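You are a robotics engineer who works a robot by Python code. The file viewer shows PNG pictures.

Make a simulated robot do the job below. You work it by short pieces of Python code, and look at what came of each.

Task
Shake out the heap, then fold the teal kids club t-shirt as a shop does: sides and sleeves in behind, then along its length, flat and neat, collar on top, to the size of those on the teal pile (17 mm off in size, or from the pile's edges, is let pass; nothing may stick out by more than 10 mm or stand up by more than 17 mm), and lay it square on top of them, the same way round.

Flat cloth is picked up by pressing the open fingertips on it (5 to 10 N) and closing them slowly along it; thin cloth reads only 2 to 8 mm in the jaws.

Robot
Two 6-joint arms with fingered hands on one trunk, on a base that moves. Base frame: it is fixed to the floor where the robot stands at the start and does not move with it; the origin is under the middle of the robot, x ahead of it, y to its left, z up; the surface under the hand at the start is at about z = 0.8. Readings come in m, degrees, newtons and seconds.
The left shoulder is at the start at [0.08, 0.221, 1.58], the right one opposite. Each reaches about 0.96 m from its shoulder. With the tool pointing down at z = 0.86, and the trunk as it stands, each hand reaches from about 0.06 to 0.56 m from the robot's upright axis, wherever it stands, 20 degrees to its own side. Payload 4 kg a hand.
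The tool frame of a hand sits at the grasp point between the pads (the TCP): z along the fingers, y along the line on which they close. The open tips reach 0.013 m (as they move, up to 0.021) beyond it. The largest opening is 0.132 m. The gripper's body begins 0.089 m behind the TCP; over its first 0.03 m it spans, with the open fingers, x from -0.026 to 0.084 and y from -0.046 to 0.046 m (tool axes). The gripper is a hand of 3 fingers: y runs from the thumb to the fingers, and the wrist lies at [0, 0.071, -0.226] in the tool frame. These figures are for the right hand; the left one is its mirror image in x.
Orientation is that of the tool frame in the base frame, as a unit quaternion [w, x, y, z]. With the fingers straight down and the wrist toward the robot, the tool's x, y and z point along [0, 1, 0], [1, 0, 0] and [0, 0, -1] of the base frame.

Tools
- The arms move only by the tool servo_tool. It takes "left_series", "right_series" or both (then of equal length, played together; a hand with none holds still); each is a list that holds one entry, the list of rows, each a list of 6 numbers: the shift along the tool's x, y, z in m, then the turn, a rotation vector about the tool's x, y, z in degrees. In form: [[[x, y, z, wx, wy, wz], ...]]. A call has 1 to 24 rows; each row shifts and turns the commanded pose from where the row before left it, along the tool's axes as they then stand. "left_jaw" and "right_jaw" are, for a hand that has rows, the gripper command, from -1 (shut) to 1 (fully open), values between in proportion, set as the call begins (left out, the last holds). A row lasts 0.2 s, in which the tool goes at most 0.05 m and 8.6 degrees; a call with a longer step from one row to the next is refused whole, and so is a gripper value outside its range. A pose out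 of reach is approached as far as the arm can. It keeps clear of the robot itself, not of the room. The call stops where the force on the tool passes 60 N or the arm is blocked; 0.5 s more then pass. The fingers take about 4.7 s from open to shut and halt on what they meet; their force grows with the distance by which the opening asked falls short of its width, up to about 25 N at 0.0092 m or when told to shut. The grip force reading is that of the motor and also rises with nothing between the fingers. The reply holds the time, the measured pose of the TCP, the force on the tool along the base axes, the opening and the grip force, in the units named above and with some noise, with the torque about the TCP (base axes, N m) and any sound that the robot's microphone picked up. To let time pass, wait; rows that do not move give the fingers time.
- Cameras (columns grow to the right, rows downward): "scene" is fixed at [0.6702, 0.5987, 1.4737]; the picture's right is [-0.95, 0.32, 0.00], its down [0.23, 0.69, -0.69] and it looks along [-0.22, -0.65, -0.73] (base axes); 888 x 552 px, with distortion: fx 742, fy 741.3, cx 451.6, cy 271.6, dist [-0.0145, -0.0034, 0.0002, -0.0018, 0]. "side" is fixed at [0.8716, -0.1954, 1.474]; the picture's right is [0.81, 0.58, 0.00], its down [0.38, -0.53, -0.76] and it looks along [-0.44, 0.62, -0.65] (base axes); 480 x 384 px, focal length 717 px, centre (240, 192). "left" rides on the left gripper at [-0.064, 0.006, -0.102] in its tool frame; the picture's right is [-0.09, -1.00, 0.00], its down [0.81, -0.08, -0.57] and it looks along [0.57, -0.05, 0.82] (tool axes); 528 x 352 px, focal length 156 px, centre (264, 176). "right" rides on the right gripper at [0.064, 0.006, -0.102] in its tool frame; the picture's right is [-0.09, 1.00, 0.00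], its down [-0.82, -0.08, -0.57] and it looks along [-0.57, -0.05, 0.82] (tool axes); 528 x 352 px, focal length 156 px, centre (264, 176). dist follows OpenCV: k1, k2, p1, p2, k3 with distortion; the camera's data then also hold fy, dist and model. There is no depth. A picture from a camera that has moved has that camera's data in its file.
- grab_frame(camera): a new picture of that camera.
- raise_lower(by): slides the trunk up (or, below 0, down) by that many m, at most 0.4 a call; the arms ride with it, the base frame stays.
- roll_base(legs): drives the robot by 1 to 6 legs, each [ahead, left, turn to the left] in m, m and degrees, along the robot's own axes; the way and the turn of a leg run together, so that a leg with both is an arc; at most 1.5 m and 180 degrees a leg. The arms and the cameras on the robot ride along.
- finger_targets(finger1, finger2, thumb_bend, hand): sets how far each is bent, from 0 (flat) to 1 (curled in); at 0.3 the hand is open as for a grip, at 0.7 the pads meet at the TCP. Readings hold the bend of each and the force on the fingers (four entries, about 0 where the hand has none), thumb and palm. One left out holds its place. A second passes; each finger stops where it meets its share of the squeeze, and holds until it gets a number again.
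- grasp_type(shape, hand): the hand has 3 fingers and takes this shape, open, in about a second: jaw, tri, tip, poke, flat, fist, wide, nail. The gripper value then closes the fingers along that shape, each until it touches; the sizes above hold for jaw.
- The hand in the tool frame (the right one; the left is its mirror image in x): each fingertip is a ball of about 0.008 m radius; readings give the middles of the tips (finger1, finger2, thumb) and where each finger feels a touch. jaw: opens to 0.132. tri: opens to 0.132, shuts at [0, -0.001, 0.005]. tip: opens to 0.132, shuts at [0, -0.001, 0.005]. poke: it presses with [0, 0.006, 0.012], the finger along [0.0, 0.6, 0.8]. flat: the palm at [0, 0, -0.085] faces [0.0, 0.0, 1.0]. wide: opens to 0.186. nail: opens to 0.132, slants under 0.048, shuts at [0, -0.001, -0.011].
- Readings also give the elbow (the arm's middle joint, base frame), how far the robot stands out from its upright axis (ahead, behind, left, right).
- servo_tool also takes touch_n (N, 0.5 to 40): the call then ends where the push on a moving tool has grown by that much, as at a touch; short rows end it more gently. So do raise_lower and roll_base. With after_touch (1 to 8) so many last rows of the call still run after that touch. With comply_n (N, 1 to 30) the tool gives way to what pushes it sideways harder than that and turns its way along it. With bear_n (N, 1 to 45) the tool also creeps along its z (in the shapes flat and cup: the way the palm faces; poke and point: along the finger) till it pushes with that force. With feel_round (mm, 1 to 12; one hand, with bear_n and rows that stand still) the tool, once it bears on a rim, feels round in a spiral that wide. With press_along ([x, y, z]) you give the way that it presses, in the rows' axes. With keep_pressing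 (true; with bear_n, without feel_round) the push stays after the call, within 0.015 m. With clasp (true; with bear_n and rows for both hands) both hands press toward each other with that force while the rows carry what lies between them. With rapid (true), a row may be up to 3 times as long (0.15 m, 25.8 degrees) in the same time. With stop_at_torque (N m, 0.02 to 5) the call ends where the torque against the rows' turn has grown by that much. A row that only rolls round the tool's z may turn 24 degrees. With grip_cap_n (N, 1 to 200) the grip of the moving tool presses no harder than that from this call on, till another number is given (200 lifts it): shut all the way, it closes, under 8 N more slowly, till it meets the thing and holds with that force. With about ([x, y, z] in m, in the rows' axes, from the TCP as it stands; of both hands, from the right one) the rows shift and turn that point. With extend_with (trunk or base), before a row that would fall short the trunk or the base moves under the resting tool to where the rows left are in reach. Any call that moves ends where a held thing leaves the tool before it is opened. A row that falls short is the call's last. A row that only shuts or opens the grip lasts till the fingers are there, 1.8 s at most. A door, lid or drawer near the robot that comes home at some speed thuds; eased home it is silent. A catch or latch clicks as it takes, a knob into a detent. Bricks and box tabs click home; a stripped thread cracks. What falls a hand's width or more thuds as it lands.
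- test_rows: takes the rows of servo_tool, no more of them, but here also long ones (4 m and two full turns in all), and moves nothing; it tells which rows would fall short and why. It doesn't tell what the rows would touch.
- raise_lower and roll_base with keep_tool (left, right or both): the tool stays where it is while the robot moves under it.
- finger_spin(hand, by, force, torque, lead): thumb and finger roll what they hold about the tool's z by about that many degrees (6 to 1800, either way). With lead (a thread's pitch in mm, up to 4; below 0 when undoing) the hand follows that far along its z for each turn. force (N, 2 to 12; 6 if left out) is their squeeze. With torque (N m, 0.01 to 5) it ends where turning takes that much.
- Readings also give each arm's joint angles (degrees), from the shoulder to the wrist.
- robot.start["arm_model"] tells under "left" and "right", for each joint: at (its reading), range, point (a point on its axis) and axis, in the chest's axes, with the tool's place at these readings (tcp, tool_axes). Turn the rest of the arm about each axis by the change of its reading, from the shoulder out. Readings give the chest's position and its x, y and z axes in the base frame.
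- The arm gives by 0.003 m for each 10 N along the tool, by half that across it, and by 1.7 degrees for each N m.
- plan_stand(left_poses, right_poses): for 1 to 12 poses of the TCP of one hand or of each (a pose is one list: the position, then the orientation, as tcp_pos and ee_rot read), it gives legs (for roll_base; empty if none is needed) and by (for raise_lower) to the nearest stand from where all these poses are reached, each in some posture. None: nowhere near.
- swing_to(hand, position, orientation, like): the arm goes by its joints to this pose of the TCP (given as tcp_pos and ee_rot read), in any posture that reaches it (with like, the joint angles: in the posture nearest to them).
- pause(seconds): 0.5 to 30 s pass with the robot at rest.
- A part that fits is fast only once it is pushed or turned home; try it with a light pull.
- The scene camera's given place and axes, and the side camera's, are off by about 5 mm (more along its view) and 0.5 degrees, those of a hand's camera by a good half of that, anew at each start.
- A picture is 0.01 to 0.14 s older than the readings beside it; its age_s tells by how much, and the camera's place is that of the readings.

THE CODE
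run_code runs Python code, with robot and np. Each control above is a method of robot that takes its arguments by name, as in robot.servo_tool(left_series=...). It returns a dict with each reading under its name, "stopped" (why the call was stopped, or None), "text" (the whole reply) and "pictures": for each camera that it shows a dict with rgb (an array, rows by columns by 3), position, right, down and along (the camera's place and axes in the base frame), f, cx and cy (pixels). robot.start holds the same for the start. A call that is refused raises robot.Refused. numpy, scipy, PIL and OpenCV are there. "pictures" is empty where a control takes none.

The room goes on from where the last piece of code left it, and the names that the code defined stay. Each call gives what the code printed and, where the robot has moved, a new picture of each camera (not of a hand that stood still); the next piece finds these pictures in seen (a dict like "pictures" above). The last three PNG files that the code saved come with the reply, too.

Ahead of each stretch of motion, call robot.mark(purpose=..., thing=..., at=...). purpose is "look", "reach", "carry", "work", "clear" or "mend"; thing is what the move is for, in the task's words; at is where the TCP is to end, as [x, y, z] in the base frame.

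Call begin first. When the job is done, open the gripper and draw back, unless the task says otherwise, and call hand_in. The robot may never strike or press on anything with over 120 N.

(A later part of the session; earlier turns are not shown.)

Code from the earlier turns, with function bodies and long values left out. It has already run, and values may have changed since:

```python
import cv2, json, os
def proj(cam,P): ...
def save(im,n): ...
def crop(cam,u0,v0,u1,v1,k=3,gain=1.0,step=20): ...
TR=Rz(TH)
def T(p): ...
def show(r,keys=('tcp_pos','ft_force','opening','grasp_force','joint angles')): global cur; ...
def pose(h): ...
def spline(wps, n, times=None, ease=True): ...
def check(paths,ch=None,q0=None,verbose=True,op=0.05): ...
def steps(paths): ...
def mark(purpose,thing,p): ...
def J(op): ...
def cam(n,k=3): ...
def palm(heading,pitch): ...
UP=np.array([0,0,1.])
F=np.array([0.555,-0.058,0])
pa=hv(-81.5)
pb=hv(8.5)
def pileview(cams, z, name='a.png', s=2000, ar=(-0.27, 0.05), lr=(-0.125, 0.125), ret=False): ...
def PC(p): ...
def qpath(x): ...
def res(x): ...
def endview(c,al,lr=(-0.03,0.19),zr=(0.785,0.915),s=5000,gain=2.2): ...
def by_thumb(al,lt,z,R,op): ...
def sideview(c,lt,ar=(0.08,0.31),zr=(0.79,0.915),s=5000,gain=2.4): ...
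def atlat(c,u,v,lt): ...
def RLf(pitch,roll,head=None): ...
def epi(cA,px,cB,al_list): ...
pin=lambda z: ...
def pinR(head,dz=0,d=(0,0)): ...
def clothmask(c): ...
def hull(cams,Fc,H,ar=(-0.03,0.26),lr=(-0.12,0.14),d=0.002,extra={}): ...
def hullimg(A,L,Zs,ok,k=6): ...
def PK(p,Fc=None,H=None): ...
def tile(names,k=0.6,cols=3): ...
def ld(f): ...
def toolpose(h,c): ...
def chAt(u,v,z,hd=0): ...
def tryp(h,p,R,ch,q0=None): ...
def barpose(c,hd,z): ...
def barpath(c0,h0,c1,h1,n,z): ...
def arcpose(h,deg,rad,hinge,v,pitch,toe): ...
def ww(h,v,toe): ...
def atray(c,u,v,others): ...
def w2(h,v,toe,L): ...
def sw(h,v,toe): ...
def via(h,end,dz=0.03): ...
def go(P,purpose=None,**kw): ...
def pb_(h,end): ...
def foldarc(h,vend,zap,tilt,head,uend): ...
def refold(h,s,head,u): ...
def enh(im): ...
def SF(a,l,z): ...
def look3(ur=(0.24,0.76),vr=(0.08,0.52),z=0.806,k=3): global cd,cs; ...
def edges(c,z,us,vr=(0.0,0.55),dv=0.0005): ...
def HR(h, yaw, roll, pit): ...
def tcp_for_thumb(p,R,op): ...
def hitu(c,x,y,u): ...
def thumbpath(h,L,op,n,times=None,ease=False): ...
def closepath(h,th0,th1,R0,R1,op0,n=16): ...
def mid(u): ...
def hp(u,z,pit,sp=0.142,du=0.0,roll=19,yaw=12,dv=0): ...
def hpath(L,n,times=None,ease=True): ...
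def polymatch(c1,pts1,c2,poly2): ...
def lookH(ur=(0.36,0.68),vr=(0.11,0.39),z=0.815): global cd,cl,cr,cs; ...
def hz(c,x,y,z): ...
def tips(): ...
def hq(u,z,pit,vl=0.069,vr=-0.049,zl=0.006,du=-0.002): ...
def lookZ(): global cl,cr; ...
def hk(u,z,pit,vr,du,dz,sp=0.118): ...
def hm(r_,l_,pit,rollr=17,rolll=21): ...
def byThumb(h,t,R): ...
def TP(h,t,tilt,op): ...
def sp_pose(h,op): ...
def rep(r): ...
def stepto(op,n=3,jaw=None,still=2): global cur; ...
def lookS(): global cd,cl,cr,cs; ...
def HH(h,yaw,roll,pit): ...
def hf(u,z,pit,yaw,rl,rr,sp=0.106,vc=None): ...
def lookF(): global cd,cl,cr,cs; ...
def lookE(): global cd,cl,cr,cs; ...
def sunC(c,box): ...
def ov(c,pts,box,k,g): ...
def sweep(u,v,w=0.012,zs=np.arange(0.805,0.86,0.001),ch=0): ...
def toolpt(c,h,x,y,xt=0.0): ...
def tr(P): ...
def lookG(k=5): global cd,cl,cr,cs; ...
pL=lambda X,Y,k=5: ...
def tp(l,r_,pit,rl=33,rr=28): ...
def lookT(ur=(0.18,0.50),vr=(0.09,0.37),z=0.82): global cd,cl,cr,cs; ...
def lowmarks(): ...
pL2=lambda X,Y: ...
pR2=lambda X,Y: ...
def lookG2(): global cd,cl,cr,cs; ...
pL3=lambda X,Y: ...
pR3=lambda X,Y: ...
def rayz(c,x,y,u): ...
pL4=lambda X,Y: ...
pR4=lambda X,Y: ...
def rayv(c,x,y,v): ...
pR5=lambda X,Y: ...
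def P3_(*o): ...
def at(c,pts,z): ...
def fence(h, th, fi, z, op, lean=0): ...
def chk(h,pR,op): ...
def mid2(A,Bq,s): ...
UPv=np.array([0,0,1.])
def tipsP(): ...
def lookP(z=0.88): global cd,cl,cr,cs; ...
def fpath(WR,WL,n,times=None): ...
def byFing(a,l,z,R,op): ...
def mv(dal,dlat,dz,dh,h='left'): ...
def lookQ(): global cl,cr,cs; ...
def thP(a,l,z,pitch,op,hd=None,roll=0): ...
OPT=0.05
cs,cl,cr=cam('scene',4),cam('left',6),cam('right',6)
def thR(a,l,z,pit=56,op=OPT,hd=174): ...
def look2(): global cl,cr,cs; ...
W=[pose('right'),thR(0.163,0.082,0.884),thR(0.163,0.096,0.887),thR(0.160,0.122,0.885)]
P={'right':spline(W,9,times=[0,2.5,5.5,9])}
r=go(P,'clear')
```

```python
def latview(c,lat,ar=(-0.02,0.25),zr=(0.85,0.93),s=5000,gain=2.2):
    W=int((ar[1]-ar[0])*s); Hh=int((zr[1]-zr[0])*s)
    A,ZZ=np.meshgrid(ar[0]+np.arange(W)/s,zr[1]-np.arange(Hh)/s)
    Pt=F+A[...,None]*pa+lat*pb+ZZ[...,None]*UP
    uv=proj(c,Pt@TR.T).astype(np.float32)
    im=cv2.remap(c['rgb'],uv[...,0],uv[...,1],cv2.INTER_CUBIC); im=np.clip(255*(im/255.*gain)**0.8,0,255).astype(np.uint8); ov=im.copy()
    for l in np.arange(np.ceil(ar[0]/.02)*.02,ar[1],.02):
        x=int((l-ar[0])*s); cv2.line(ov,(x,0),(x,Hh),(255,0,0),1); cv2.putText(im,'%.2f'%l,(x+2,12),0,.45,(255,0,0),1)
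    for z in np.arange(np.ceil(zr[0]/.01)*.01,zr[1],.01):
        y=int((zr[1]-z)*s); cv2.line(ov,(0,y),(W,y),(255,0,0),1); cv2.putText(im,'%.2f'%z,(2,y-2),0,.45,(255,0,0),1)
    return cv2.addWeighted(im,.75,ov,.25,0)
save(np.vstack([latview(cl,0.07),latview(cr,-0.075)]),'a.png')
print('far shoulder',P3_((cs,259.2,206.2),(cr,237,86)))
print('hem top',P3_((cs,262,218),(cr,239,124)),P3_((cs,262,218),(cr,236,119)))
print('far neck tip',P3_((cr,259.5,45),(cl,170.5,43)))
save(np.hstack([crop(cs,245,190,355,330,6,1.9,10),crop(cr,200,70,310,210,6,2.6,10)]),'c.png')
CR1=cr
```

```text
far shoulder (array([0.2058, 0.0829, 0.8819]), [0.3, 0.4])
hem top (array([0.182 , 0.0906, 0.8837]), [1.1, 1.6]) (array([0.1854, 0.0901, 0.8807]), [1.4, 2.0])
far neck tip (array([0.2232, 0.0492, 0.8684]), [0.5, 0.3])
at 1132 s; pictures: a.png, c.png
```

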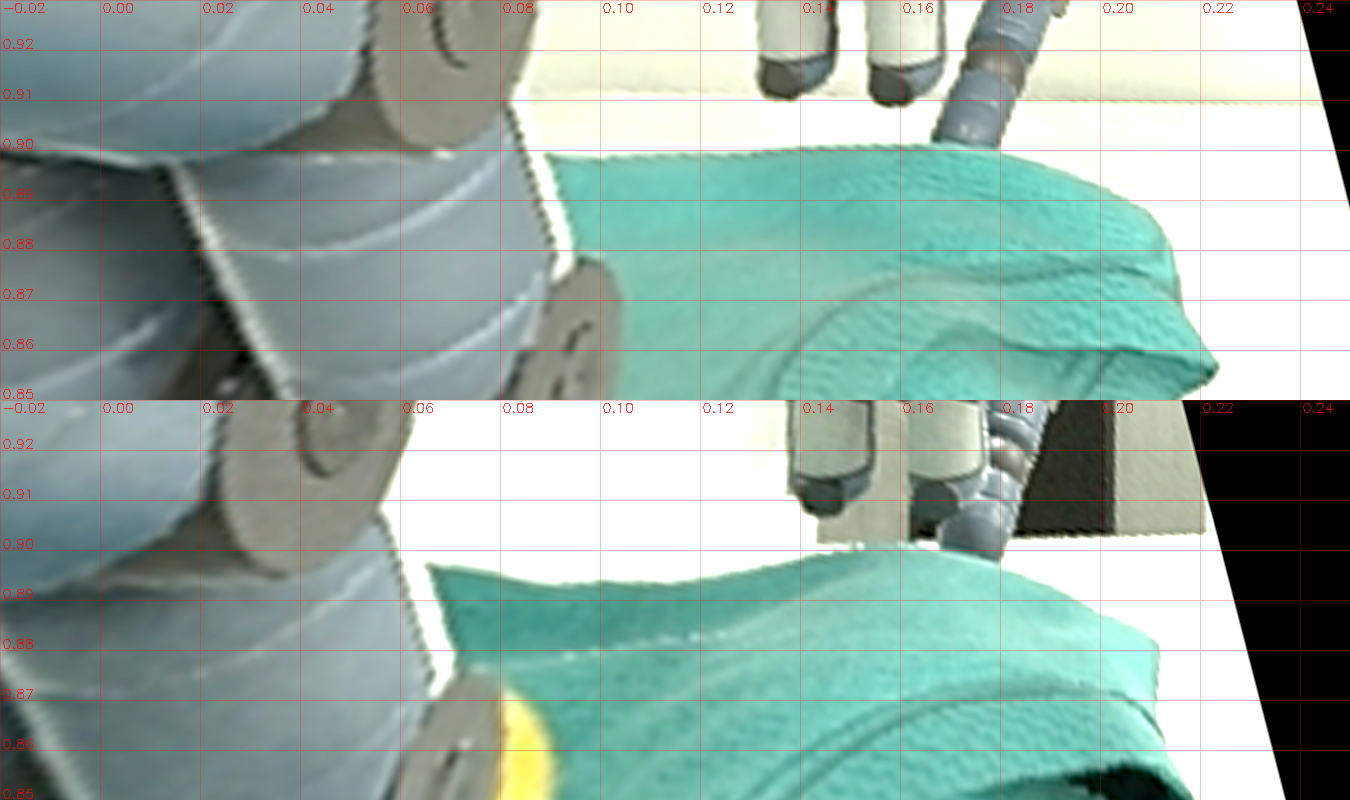

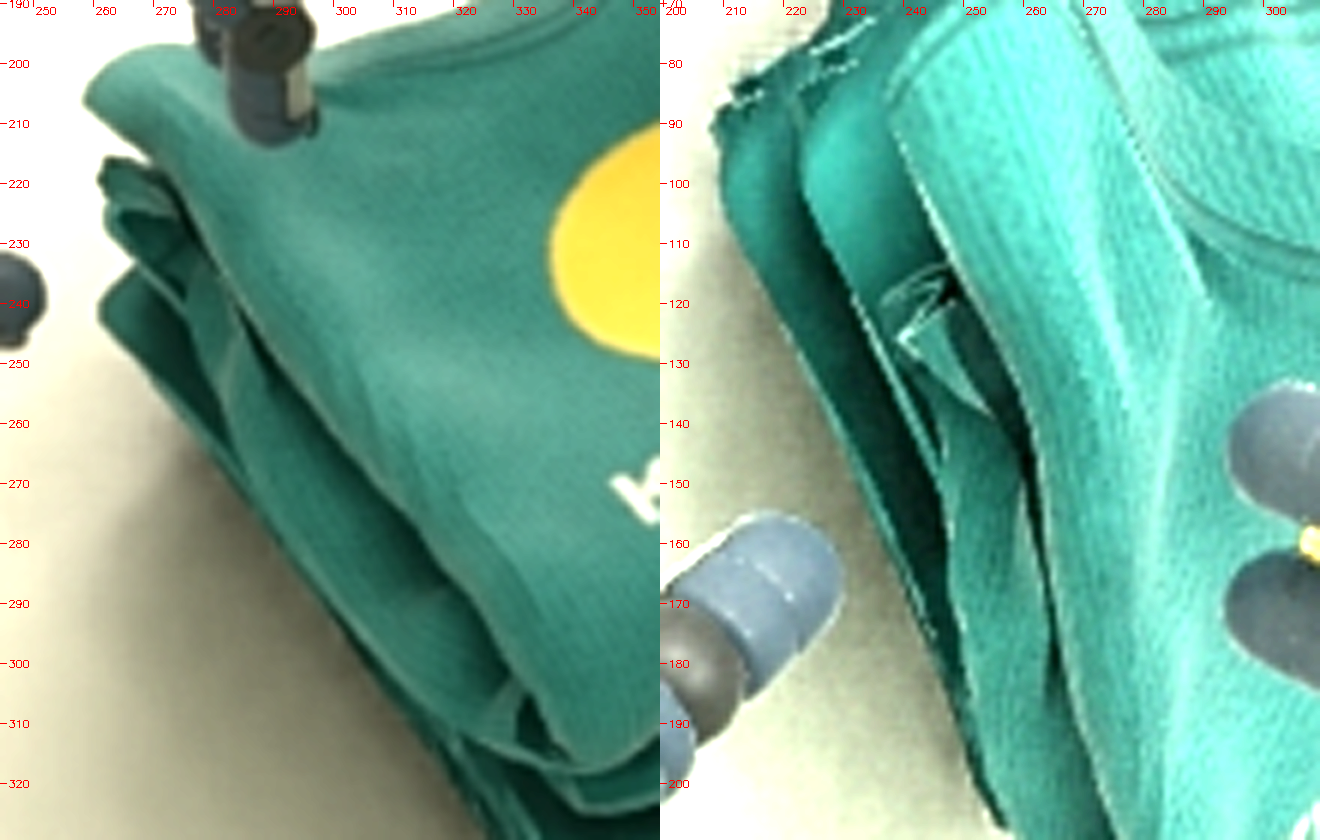

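```python
for (a,l,z,pit,hd) in [(0.115,-0.17,0.832,28,6),(0.115,-0.19,0.832,28,6),(0.115,-0.18,0.832,35,6)]:
    WL=[pose('left'),thP(0.14,-0.16,0.86,42,OPT,hd),thP(a,l,z,pit,OPT,hd)]
    WR=[pose('right'),thR(0.12,0.124,0.878),thR(0.075,0.118,0.870)]
    P={'right':spline(WR,10),'left':spline(WL,10)}
    steps(P); Q=check(P); print(tr(P))
    p,R=P['left'][-1]; print(PC(p+R@np.array([-0.064,0.006,-0.102])),chk('left',(p,R),OPT),PC(p+R@np.array([0,-0.06,-0.047])))
    check({'right':[thR(0.075,0.080,0.88)],'left':[P['left'][-1]]},q0={'right':Q['right'][-1],'left':Q['left'][-1]})
```

```text
right 10 max step 0.0115 0.08
left 10 max step 0.0104 3.42
right maxerr 0.0000 at 5 qmin [ -27.   35.   29.   -4.  -78. -154.] qmax [ -19.   44.   48.   -3.  -68. -145.] maxdq 3.6 end [ -27.   44.   29.   -4.  -68. -145.]
left maxerr 0.0000 at 4 qmin [-76. -19.  98. -22. -96.  62.] qmax [-55.  -8. 105.   2. -77.  86.] maxdq 3.7 end [-76. -19.  98. -22. -77.  86.]
arm gap [0.029 0.    1.    0.   ]
[]
[ 0.1819 -0.2423  0.9171] [[0.115, -0.17, 0.832], [0.1257, -0.1372, 0.8907], [0.1018, -0.1382, 0.8907], [0.118, -0.2458, 0.9108]] [ 0.1172 -0.2272  0.833 ]
right maxerr 0.0000 at 0 qmin [ -28.   32.   52.   -3.  -79. -144.] qmax [ -28.   32.   52.   -3.  -79. -144.] maxdq 22.5 end [ -28.   32.   52.   -3.  -79. -144.]
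left maxerr 0.0000 at 0 qmin [-76. -19.  98. -22. -77.  86.] qmax [-76. -19.  98. -22. -77.  86.] maxdq 0.0 end [-76. -19.  98. -22. -77.  86.]
arm gap [0.134 0.    5.    5.   ]
right 10 max step 0.0115 0.08
left 10 max step 0.0122 3.42
right maxerr 0.0000 at 5 qmin [ -27.   35.   29.   -4.  -78. -154.] qmax [ -19.   44.   48.   -3.  -68. -145.] maxdq 3.6 end [ -27.   44.   29.   -4.  -68. -145.]
left maxerr 0.0000 at 4 qmin [-81. -20.  99. -22. -96.  62.] qmax [-55.  -8. 105.   2. -79.  91.] maxdq 4.5 end [-81. -20.  99. -22. -79.  91.]
arm gap [0.029 0.    1.    0.   ]
[]
[ 0.1819 -0.2623  0.9171] [[0.115, -0.19, 0.832], [0.1257, -0.1572, 0.8907], [0.1018, -0.1582, 0.8907], [0.118, -0.2658, 0.9108]] [ 0.1172 -0.2472  0.833 ]
right maxerr 0.0000 at 0 qmin [ -28.   32.   52.   -3.  -79. -144.] qmax [ -28.   32.   52.   -3.  -79. -144.] maxdq 22.5 end [ -28.   32.   52.   -3.  -79. -144.]
left maxerr 0.0000 at 0 qmin [-81. -20.  99. -22. -79.  91.] qmax [-81. -20.  99. -22. -79.  91.] maxdq 0.0 end [-81. -20.  99. -22. -79.  91.]
arm gap [0.146 0.    1.    0.   ]
right 10 max step 0.0115 0.08
left 10 max step 0.0114 2.54
right maxerr 0.0000 at 5 qmin [ -27.   35.   29.   -4.  -78. -154.] qmax [ -19.   44.   48.   -3.  -68. -145.] maxdq 3.6 end [ -27.   44.   29.   -4.  -68. -145.]
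left maxerr 0.0000 at 5 qmin [-73. -19. 102. -15. -97.  61.] qmax [-54.  -8. 105.   2. -79.  80.] maxdq 2.9 end [-73. -19. 102. -15. -79.  80.]
arm gap [0.025 0.    1.    0.   ]
[]
[ 0.1814 -0.2413  0.9256] [[0.115, -0.18, 0.832], [0.1255, -0.1403, 0.8863], [0.1015, -0.1412, 0.8863], [0.1176, -0.2456, 0.9195]] [ 0.1172 -0.2366  0.84  ]
right maxerr 0.0000 at 0 qmin [ -28.   32.   52.   -3.  -79. -144.] qmax [ -28.   32.   52.   -3.  -79. -144.] maxdq 22.5 end [ -28.   32.   52.   -3.  -79. -144.]
left maxerr 0.0000 at 0 qmin [-73. -19. 102. -15. -79.  80.] qmax [-73. -19. 102. -15. -79.  80.] maxdq 0.0 end [-73. -19. 102. -15. -79.  80.]
arm gap [0.114 0.    1.    0.   ]
at 1132 s; pictures: scene, side
```

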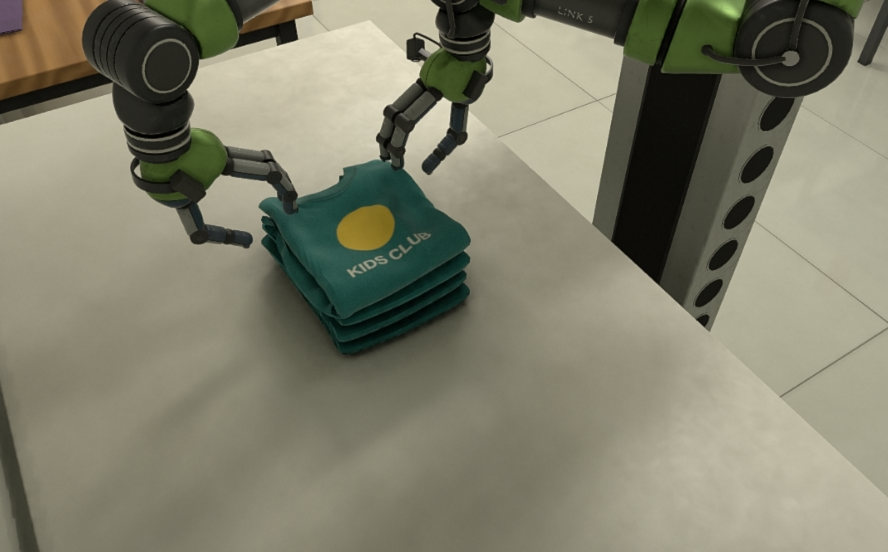

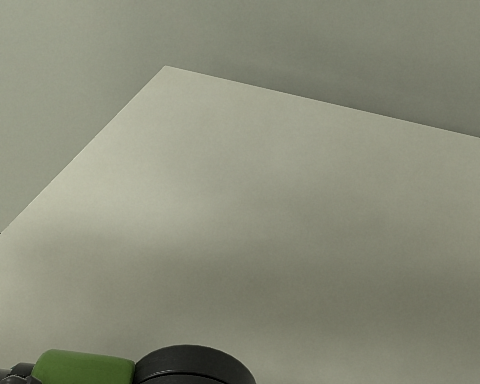

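```python
WL=[pose('left'),thP(0.14,-0.165,0.862,42,OPT,6),thP(0.115,-0.19,0.827,27,OPT,6)]
WR=[pose('right'),thR(0.12,0.124,0.878),thR(0.078,0.118,0.870)]
P={'right':spline(WR,10),'left':spline(WL,10)}
r=go(P,'reach'); tipsP()
cs,cl,cr=cam('scene',4),cam('left',5),cam('right',5)
print(PC(T(cl['position'])),PC(T(cr['position'])))
save(np.vstack([latview(cl,-0.085,zr=(0.84,0.92),gain=2.8),latview(cl,0.075,zr=(0.84,0.92),gain=2.8)]),'a.png')
save(np.hstack([crop(cr,180,0,370,220,4,2.4,10),crop(cl,180,0,340,220,4,2.4,10)]),'c.png')
```

```text
right 10 max step 0.0111 0.08
left 10 max step 0.0122 3.55
right maxerr 0.0000 at 5 qmin [ -27.   35.   30.   -4.  -78. -154.] qmax [ -19.   43.   48.   -3.  -69. -146.] maxdq 3.5 end [ -27.   43.   30.   -4.  -69. -146.]
left maxerr 0.0000 at 4 qmin [-82. -19.  97. -23. -96.  62.] qmax [-55.  -8. 106.   2. -78.  92.] maxdq 4.7 end [-82. -19.  97. -23. -78.  92.]
arm gap [0.029 0.    1.    0.   ]
t 1134.6 stopped None
  left uvz [ 0.3651 -0.172   0.8594] {'ft_force': [1.5, -0.5, -0.8], 'opening': 0.0493, 'grasp_force': 0.0, 'joint angles': [-82.6, -19.0, 0.0, 97.3, -23.2, -78.7, 92.9]}
  right uvz [ 0.6335 -0.1124  0.8925] {'ft_force': [-0.7, -0.1, 1.5], 'opening': 0.049, 'grasp_force': 0.0, 'joint angles': [-26.7, 40.7, 0.0, 35.4, -3.7, -70.7, -145.2]}
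  err right [0.0006 0.0013 0.0002] 0.5
  err left [-0.0005  0.0003  0.0003] 0.6
left [[0.1256, -0.1589, 0.8869], [0.101, -0.1604, 0.8855], [0.1141, -0.1908, 0.8274]] [0.1, 0.0, 0.1, 0.0, 0.0, 0.1]
right [[0.0784, 0.0608, 0.9068], [0.0551, 0.0653, 0.9064], [0.0766, 0.1194, 0.87]] [0.1, 0.1, 0.0, 0.0, 0.0, 0.0]
[ 0.1799 -0.2646  0.9086] [0.1399 0.1301 0.9815]
at 1135 s; pictures: scene, right, left, side, a.png, c.png
```

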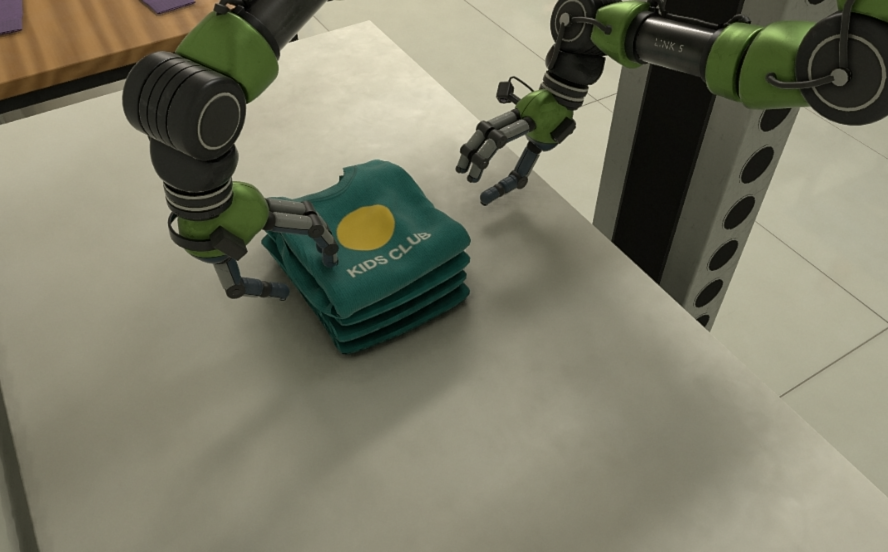

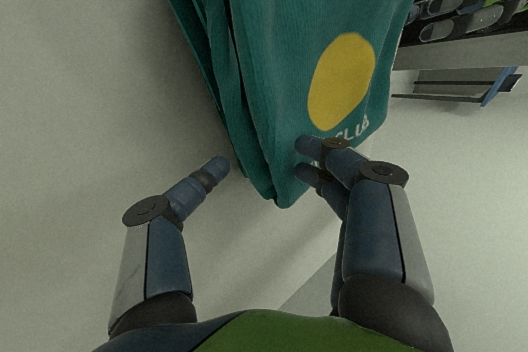

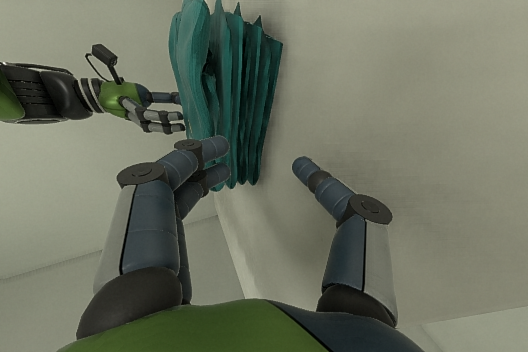

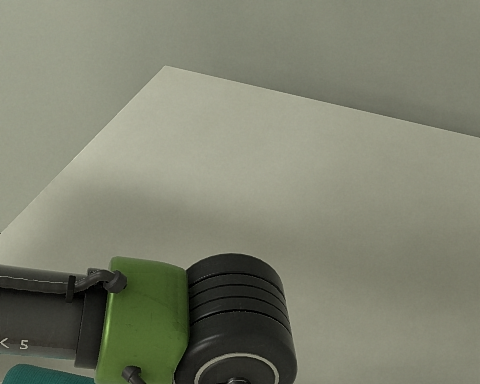

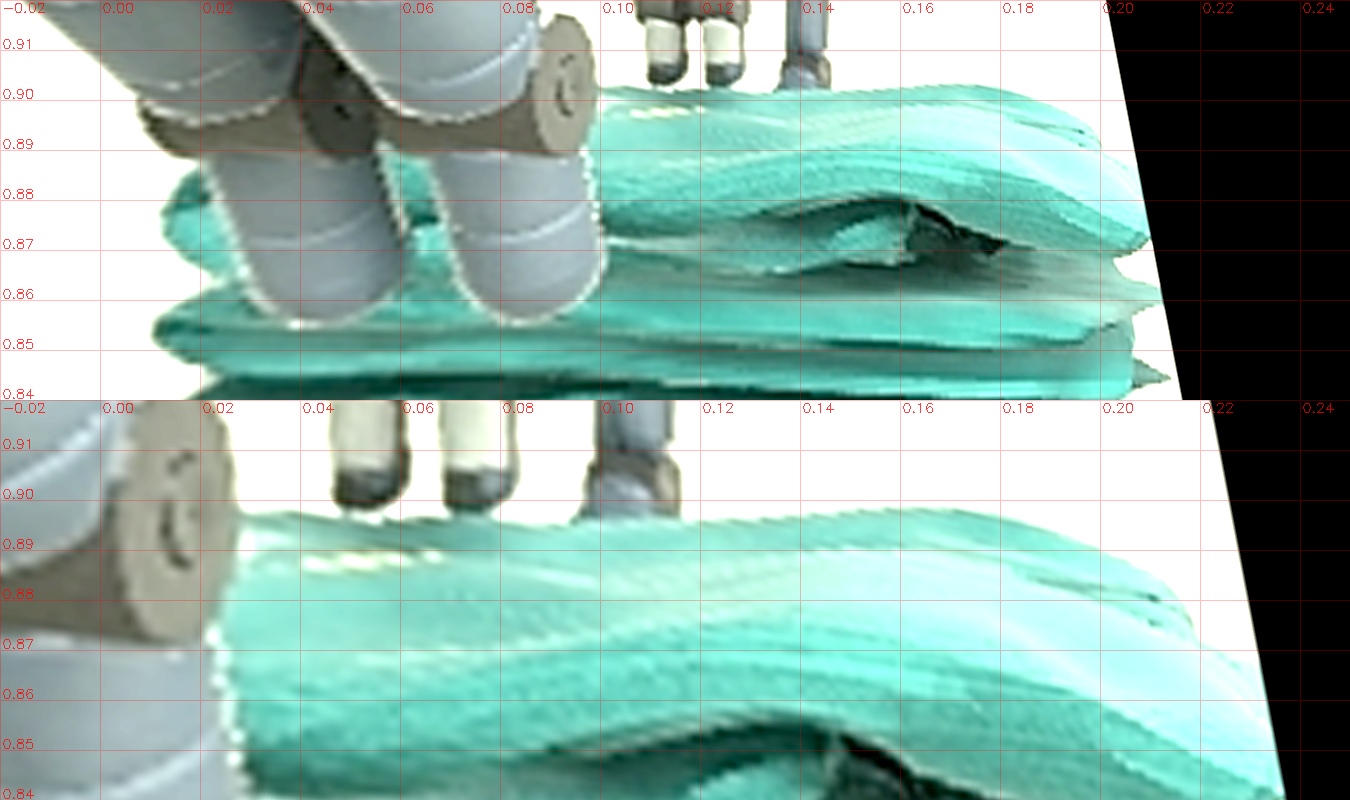

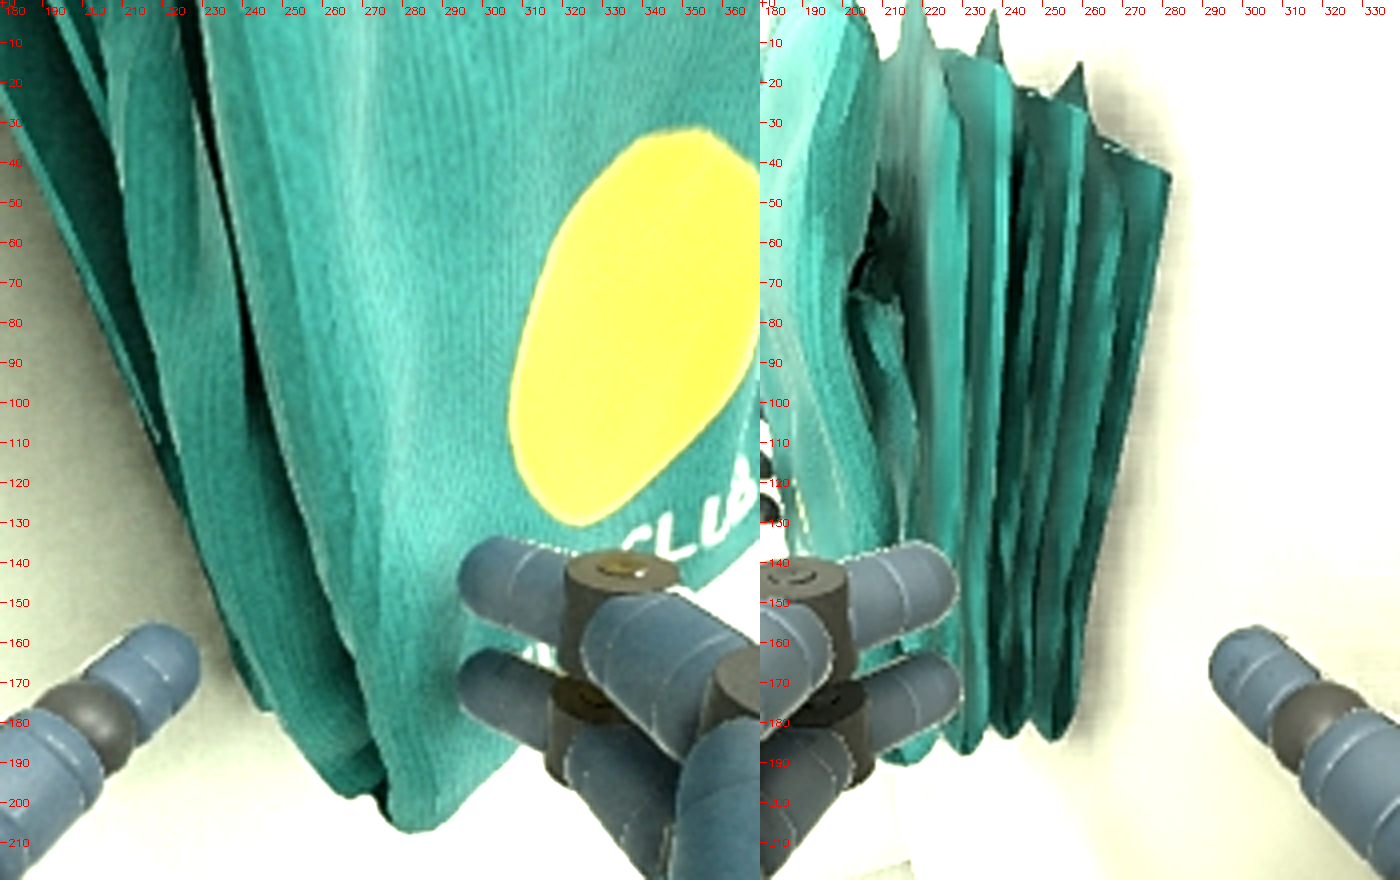

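```python
A=0.078
W=[pose('right'),thR(A,0.110,0.8675),thR(A,0.103,0.8705),thR(A,0.097,0.8765),thR(A,0.089,0.880),thR(A,0.075,0.880)]
P={'right':spline(W,12,times=[0,1.3,3,4.5,6,8.5])}
r=go(P,'work',touch_n=5)
tipsP()
def look3():
    global cs,cl,cr
    cs,cl,cr=cam('scene',4),cam('left',4),cam('right',4)
    save(np.vstack([latview(cl,-0.085,zr=(0.84,0.92),gain=2.8),latview(cl,0.075,zr=(0.87,0.92),gain=2.8)]),'a.png')
    save(np.hstack([crop(cs,230,140,490,365,4,1.7,10),crop(cr,190,0,340,225,4,2.4,10)]),'c.png')
look3()
```

```text
right 12 max step 0.0056 0.21
right maxerr 0.0000 at 1 qmin [ -28.   31.   33.   -4.  -80. -145.] qmax [ -27.   42.   54.   -3.  -69. -145.] maxdq 3.1 end [ -28.   31.   54.   -3.  -80. -145.]
arm gap [ 0.147 11.     1.     0.   ]
t 1137.5 stopped None
  left uvz [ 0.3652 -0.1722  0.8595] {'ft_force': [1.8, -0.5, -0.8], 'opening': 0.0493, 'grasp_force': 0.1, 'joint angles': [-82.5, -19.0, 0.0, 97.4, -23.1, -78.7, 92.8]}
  right uvz [ 0.59   -0.1175  0.9019] {'ft_force': [0.3, 0.2, 1.7], 'opening': 0.049, 'grasp_force': 0.0, 'joint angles': [-28.2, 29.6, 0.0, 56.2, -3.4, -80.6, -144.8]}
  err right [ 0.     -0.001  -0.0004] 0.3
left [[0.1257, -0.1588, 0.887], [0.1011, -0.1603, 0.8856], [0.1143, -0.1908, 0.8275]] [0.1, 0.0, 0.0, 0.1, 0.0, 0.1]
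right [[0.081, 0.0172, 0.9163], [0.0576, 0.0215, 0.916], [0.0786, 0.0757, 0.8792]] [0.0, 0.0, 0.0, 0.0, 0.0, 0.0]
at 1138 s; pictures: scene, right, side, a.png, c.png
```

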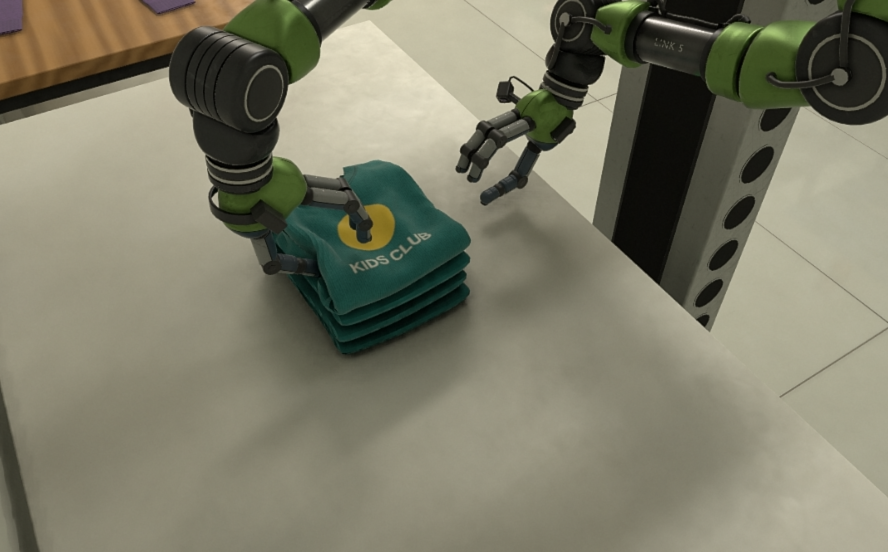

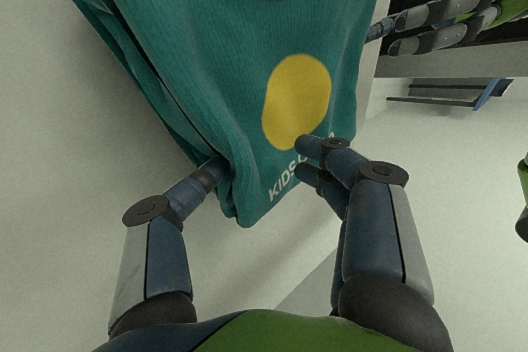

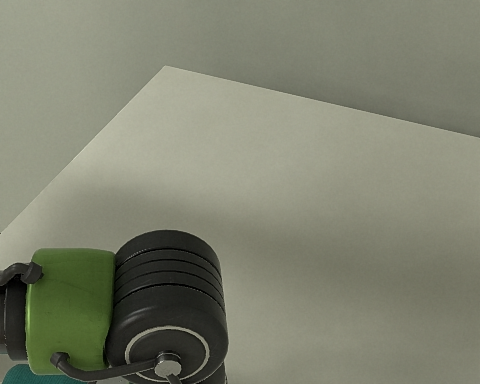

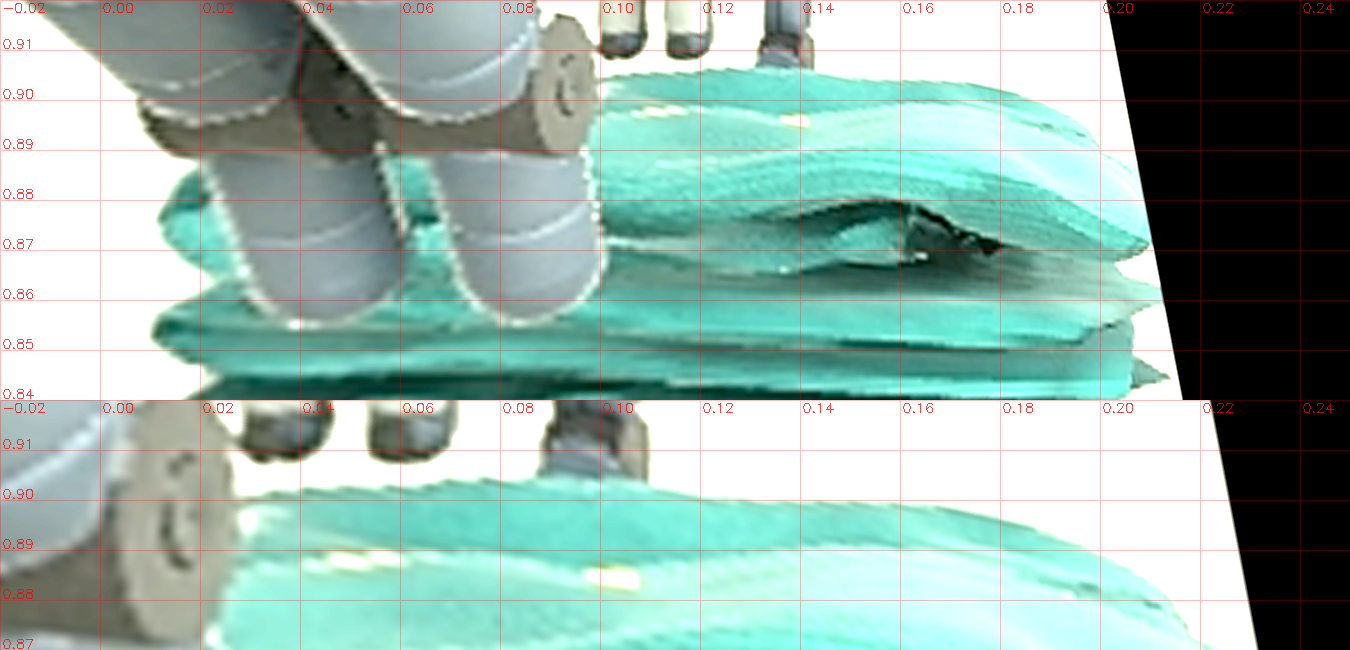

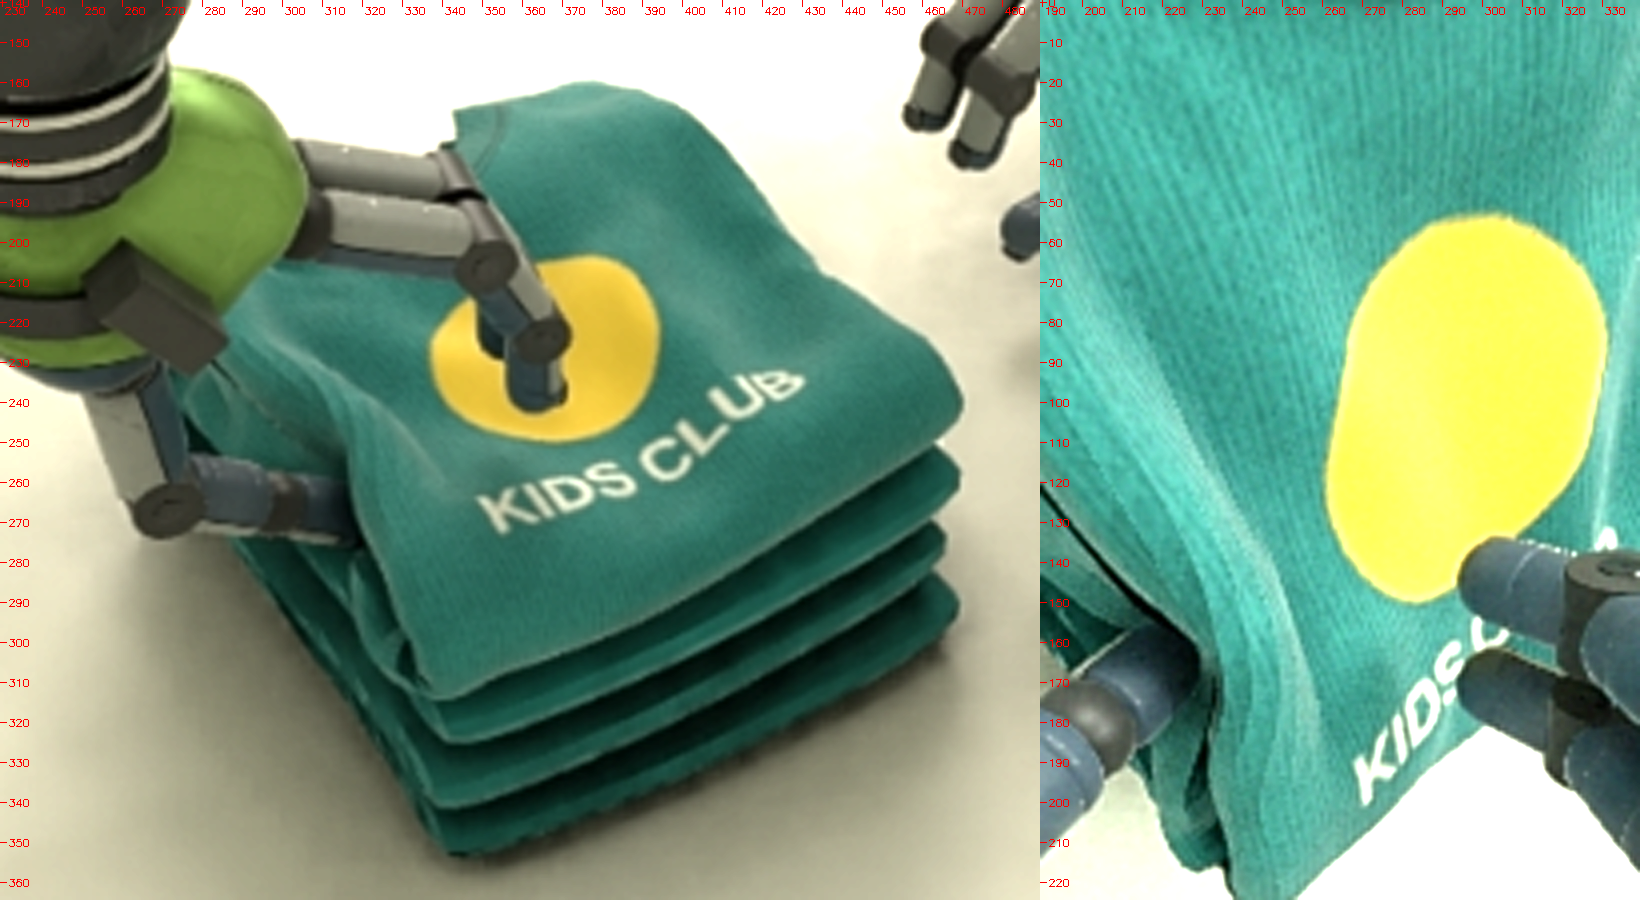

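```python
W=[pose('right'),thR(A,0.083,0.883),thR(A,0.097,0.886),thR(A+0.005,0.112,0.889),thR(0.125,0.112,0.925)]
P={'right':spline(W,11,times=[0,2.3,5,7,11])}
r=go(P,'clear')
tipsP(); look3()
print(PC(T(cr['position'])))
pileview([cs,cr,cr],[0.875,0.872,0.888],'b.png',2600,ar=(-0.24,0.02),lr=(-0.12,0.06))
```

```text
right 11 max step 0.014 0.11
right maxerr 0.0000 at 4 qmin [ -28.   31.   43.   -3.  -86. -151.] qmax [ -22.   38.   58.   -3.  -76. -145.] maxdq 4.1 end [ -22.   33.   58.   -3.  -86. -151.]
arm gap [0.148 0.    1.    0.   ]
t 1140.2 stopped None
  left uvz [ 0.3651 -0.1724  0.8595] {'ft_force': [1.4, -0.4, -0.9], 'opening': 0.0493, 'grasp_force': 0.1, 'joint angles': [-82.5, -19.0, 0.0, 97.4, -23.1, -78.7, 92.8]}
  right uvz [ 0.63   -0.1611  0.9476] {'ft_force': [-1.1, 0.2, 1.1], 'opening': 0.049, 'grasp_force': 0.0, 'joint angles': [-22.6, 32.2, 0.0, 59.6, -3.1, -86.7, -150.4]}
  err right [-0.     -0.0001  0.0003] 0.5
left [[0.1259, -0.1589, 0.887], [0.1013, -0.1604, 0.8856], [0.1144, -0.1908, 0.8275]] [0.0, 0.0, 0.0, 0.0, 0.1, 0.1]
right [[0.1267, 0.0543, 0.9623], [0.1033, 0.0588, 0.9618], [0.1251, 0.1125, 0.9248]] [0.0, 0.0, 0.0, 0.0, 0.0, 0.0]
[0.1879 0.1245 1.0363]
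at 1140 s; pictures: scene, right, side, a.png, c.png, b.png
```

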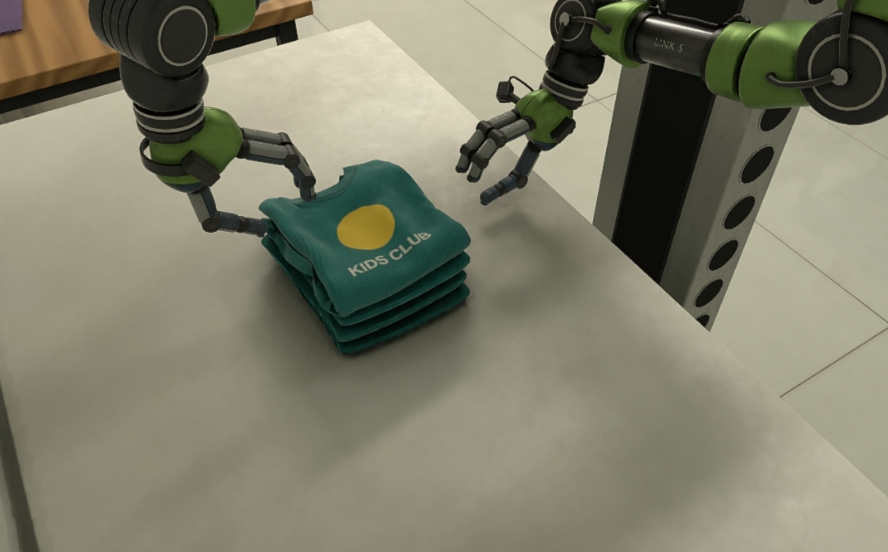

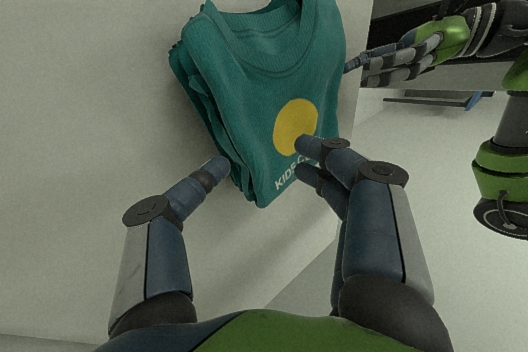

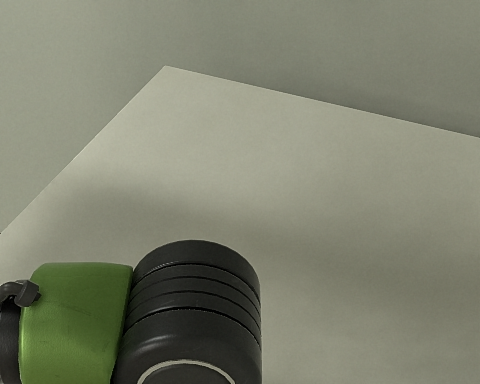

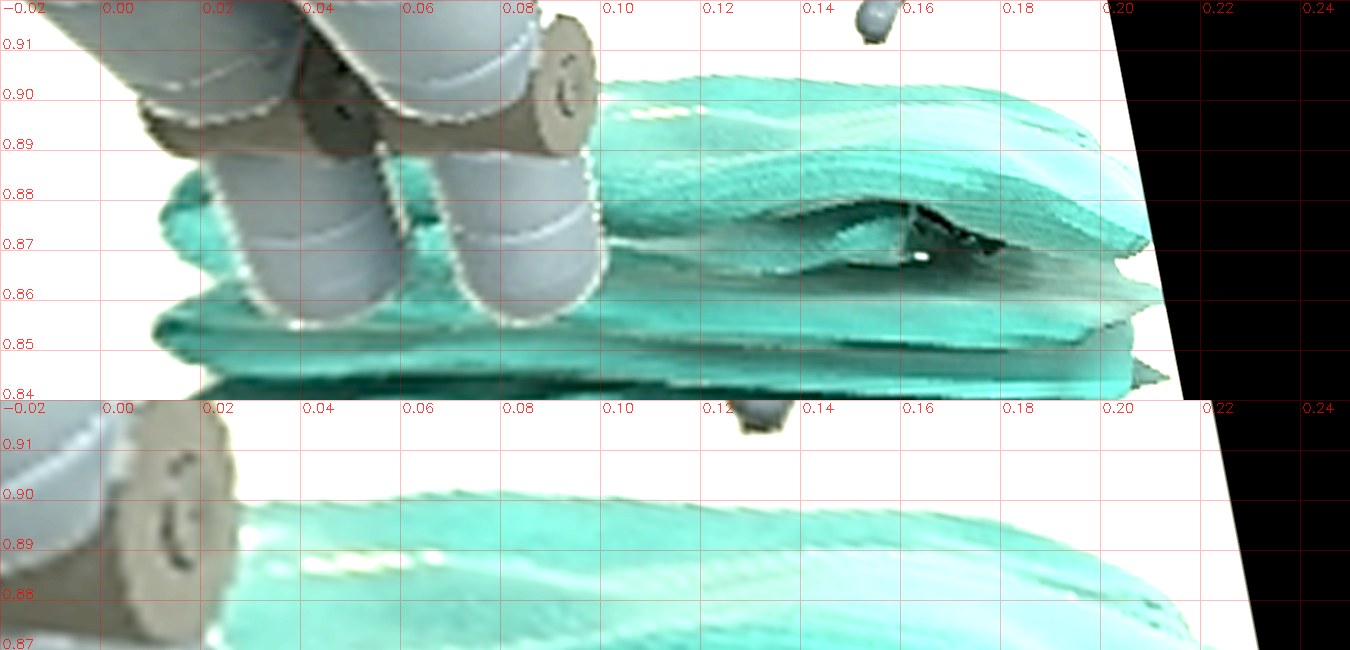

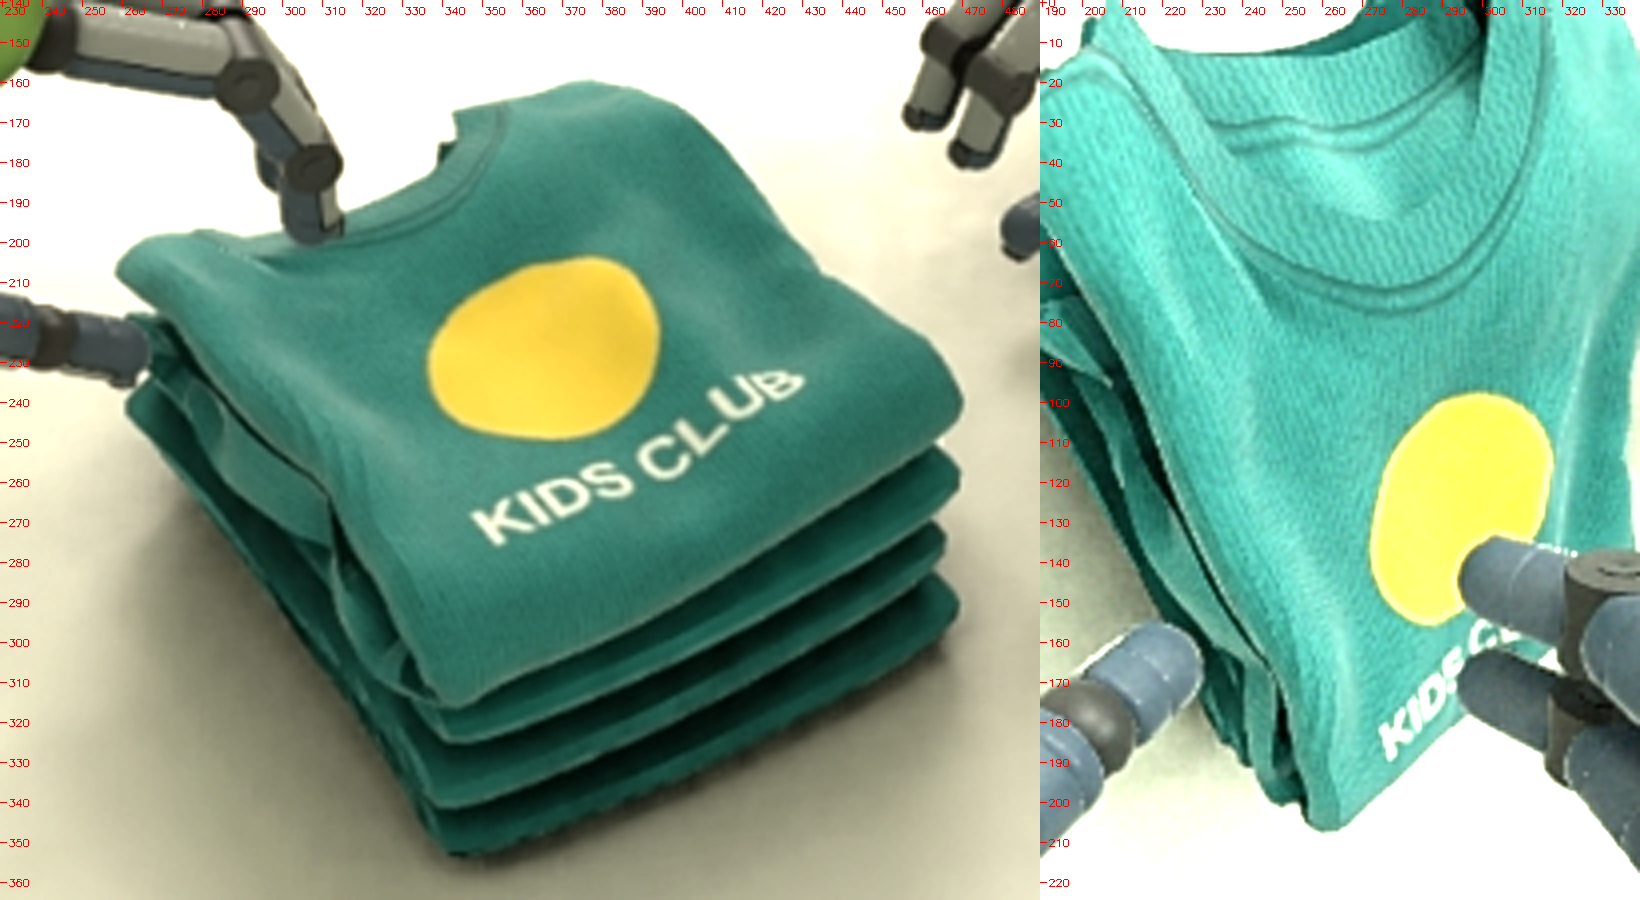

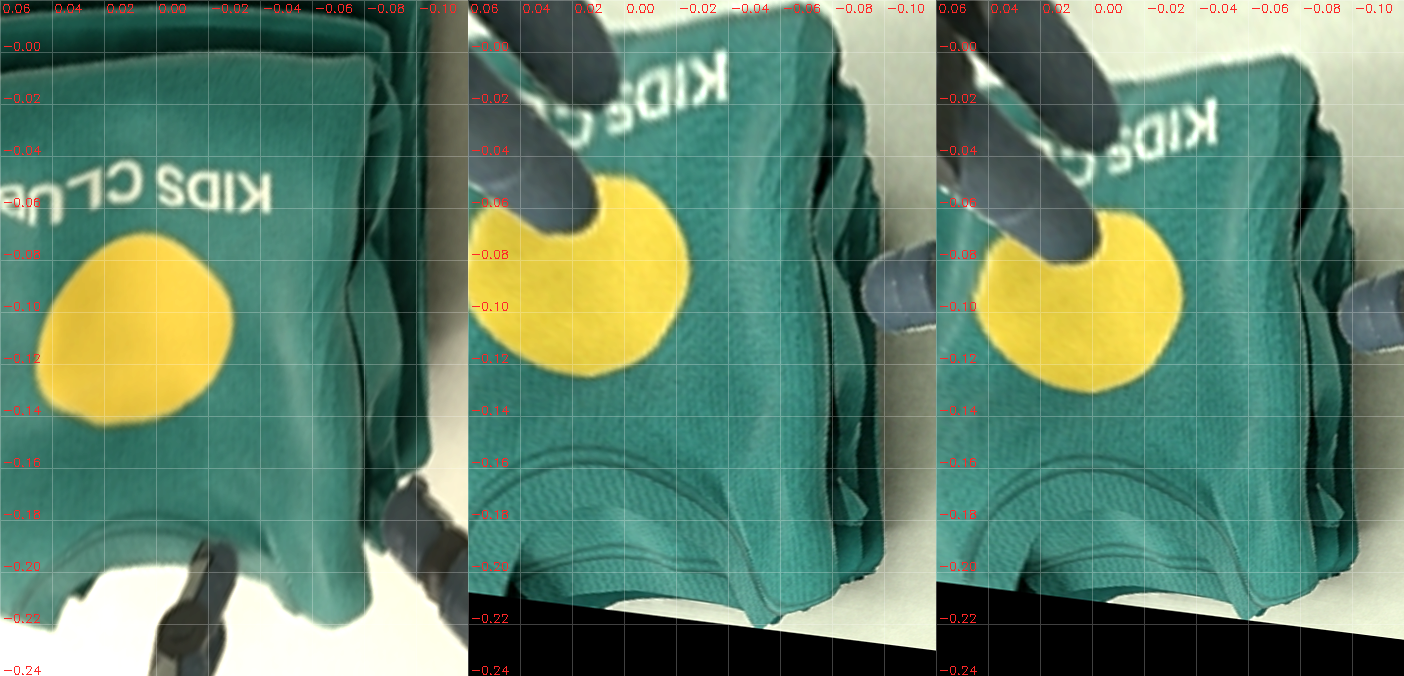

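```python
OPS=0.06
RS=palm(178,62)
def fgR(a,l,z,R=None,op=None): return byFing(a,l,z,RS if R is None else R,OPS if op is None else op)
print(chk('right',fgR(0.085,0.056,0.895),OPS))
W=[pose('right'),fgR(0.088,0.054,0.922),fgR(0.085,0.055,0.897),fgR(0.085,0.062,0.895),fgR(0.085,0.072,0.8945)]
P={'right':spline(W,14,times=[0,4,8,10.5,14])}
r=go(P,'work',right_jaw=J(OPS))
tipsP(); look3()
```

```text
[[0.0919, 0.1241, 0.8597], [0.0969, 0.0548, 0.895], [0.0731, 0.0572, 0.895], [0.0933, 0.1384, 0.9699]]
right 14 max step 0.0111 1.89
right maxerr 0.0000 at 9 qmin [ -27.   33.   35.   -6.  -84. -150.] qmax [ -23.   40.   56.   -4.  -65. -149.] maxdq 3.3 end [ -26.   40.   35.   -6.  -65. -149.]
arm gap [0.162 4.    2.    0.   ]
t 1143.4 stopped None
  left uvz [ 0.3652 -0.1721  0.8595] {'ft_force': [1.4, -0.2, -0.9], 'opening': 0.0493, 'grasp_force': 0.1, 'joint angles': [-82.5, -19.0, 0.0, 97.4, -23.1, -78.7, 92.8]}
  right uvz [ 0.649  -0.1264  0.8811] {'ft_force': [-0.7, -0.1, 1.1], 'opening': 0.0595, 'grasp_force': 0.1, 'joint angles': [-26.2, 38.5, 0.0, 38.3, -5.9, -66.4, -149.5]}
  err right [-0.0001  0.0012  0.    ] 0.4
left [[0.1256, -0.1587, 0.887], [0.101, -0.1603, 0.8856], [0.1142, -0.1908, 0.8275]] [0.1, 0.0, 0.0, 0.0, 0.0, 0.0]
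right [[0.0959, 0.0706, 0.8944], [0.0723, 0.074, 0.8946], [0.0905, 0.1405, 0.8593]] [0.1, 0.0, 0.0, 0.0, 0.1, 0.0]
at 1143 s; pictures: scene, right, side, a.png, c.png
```

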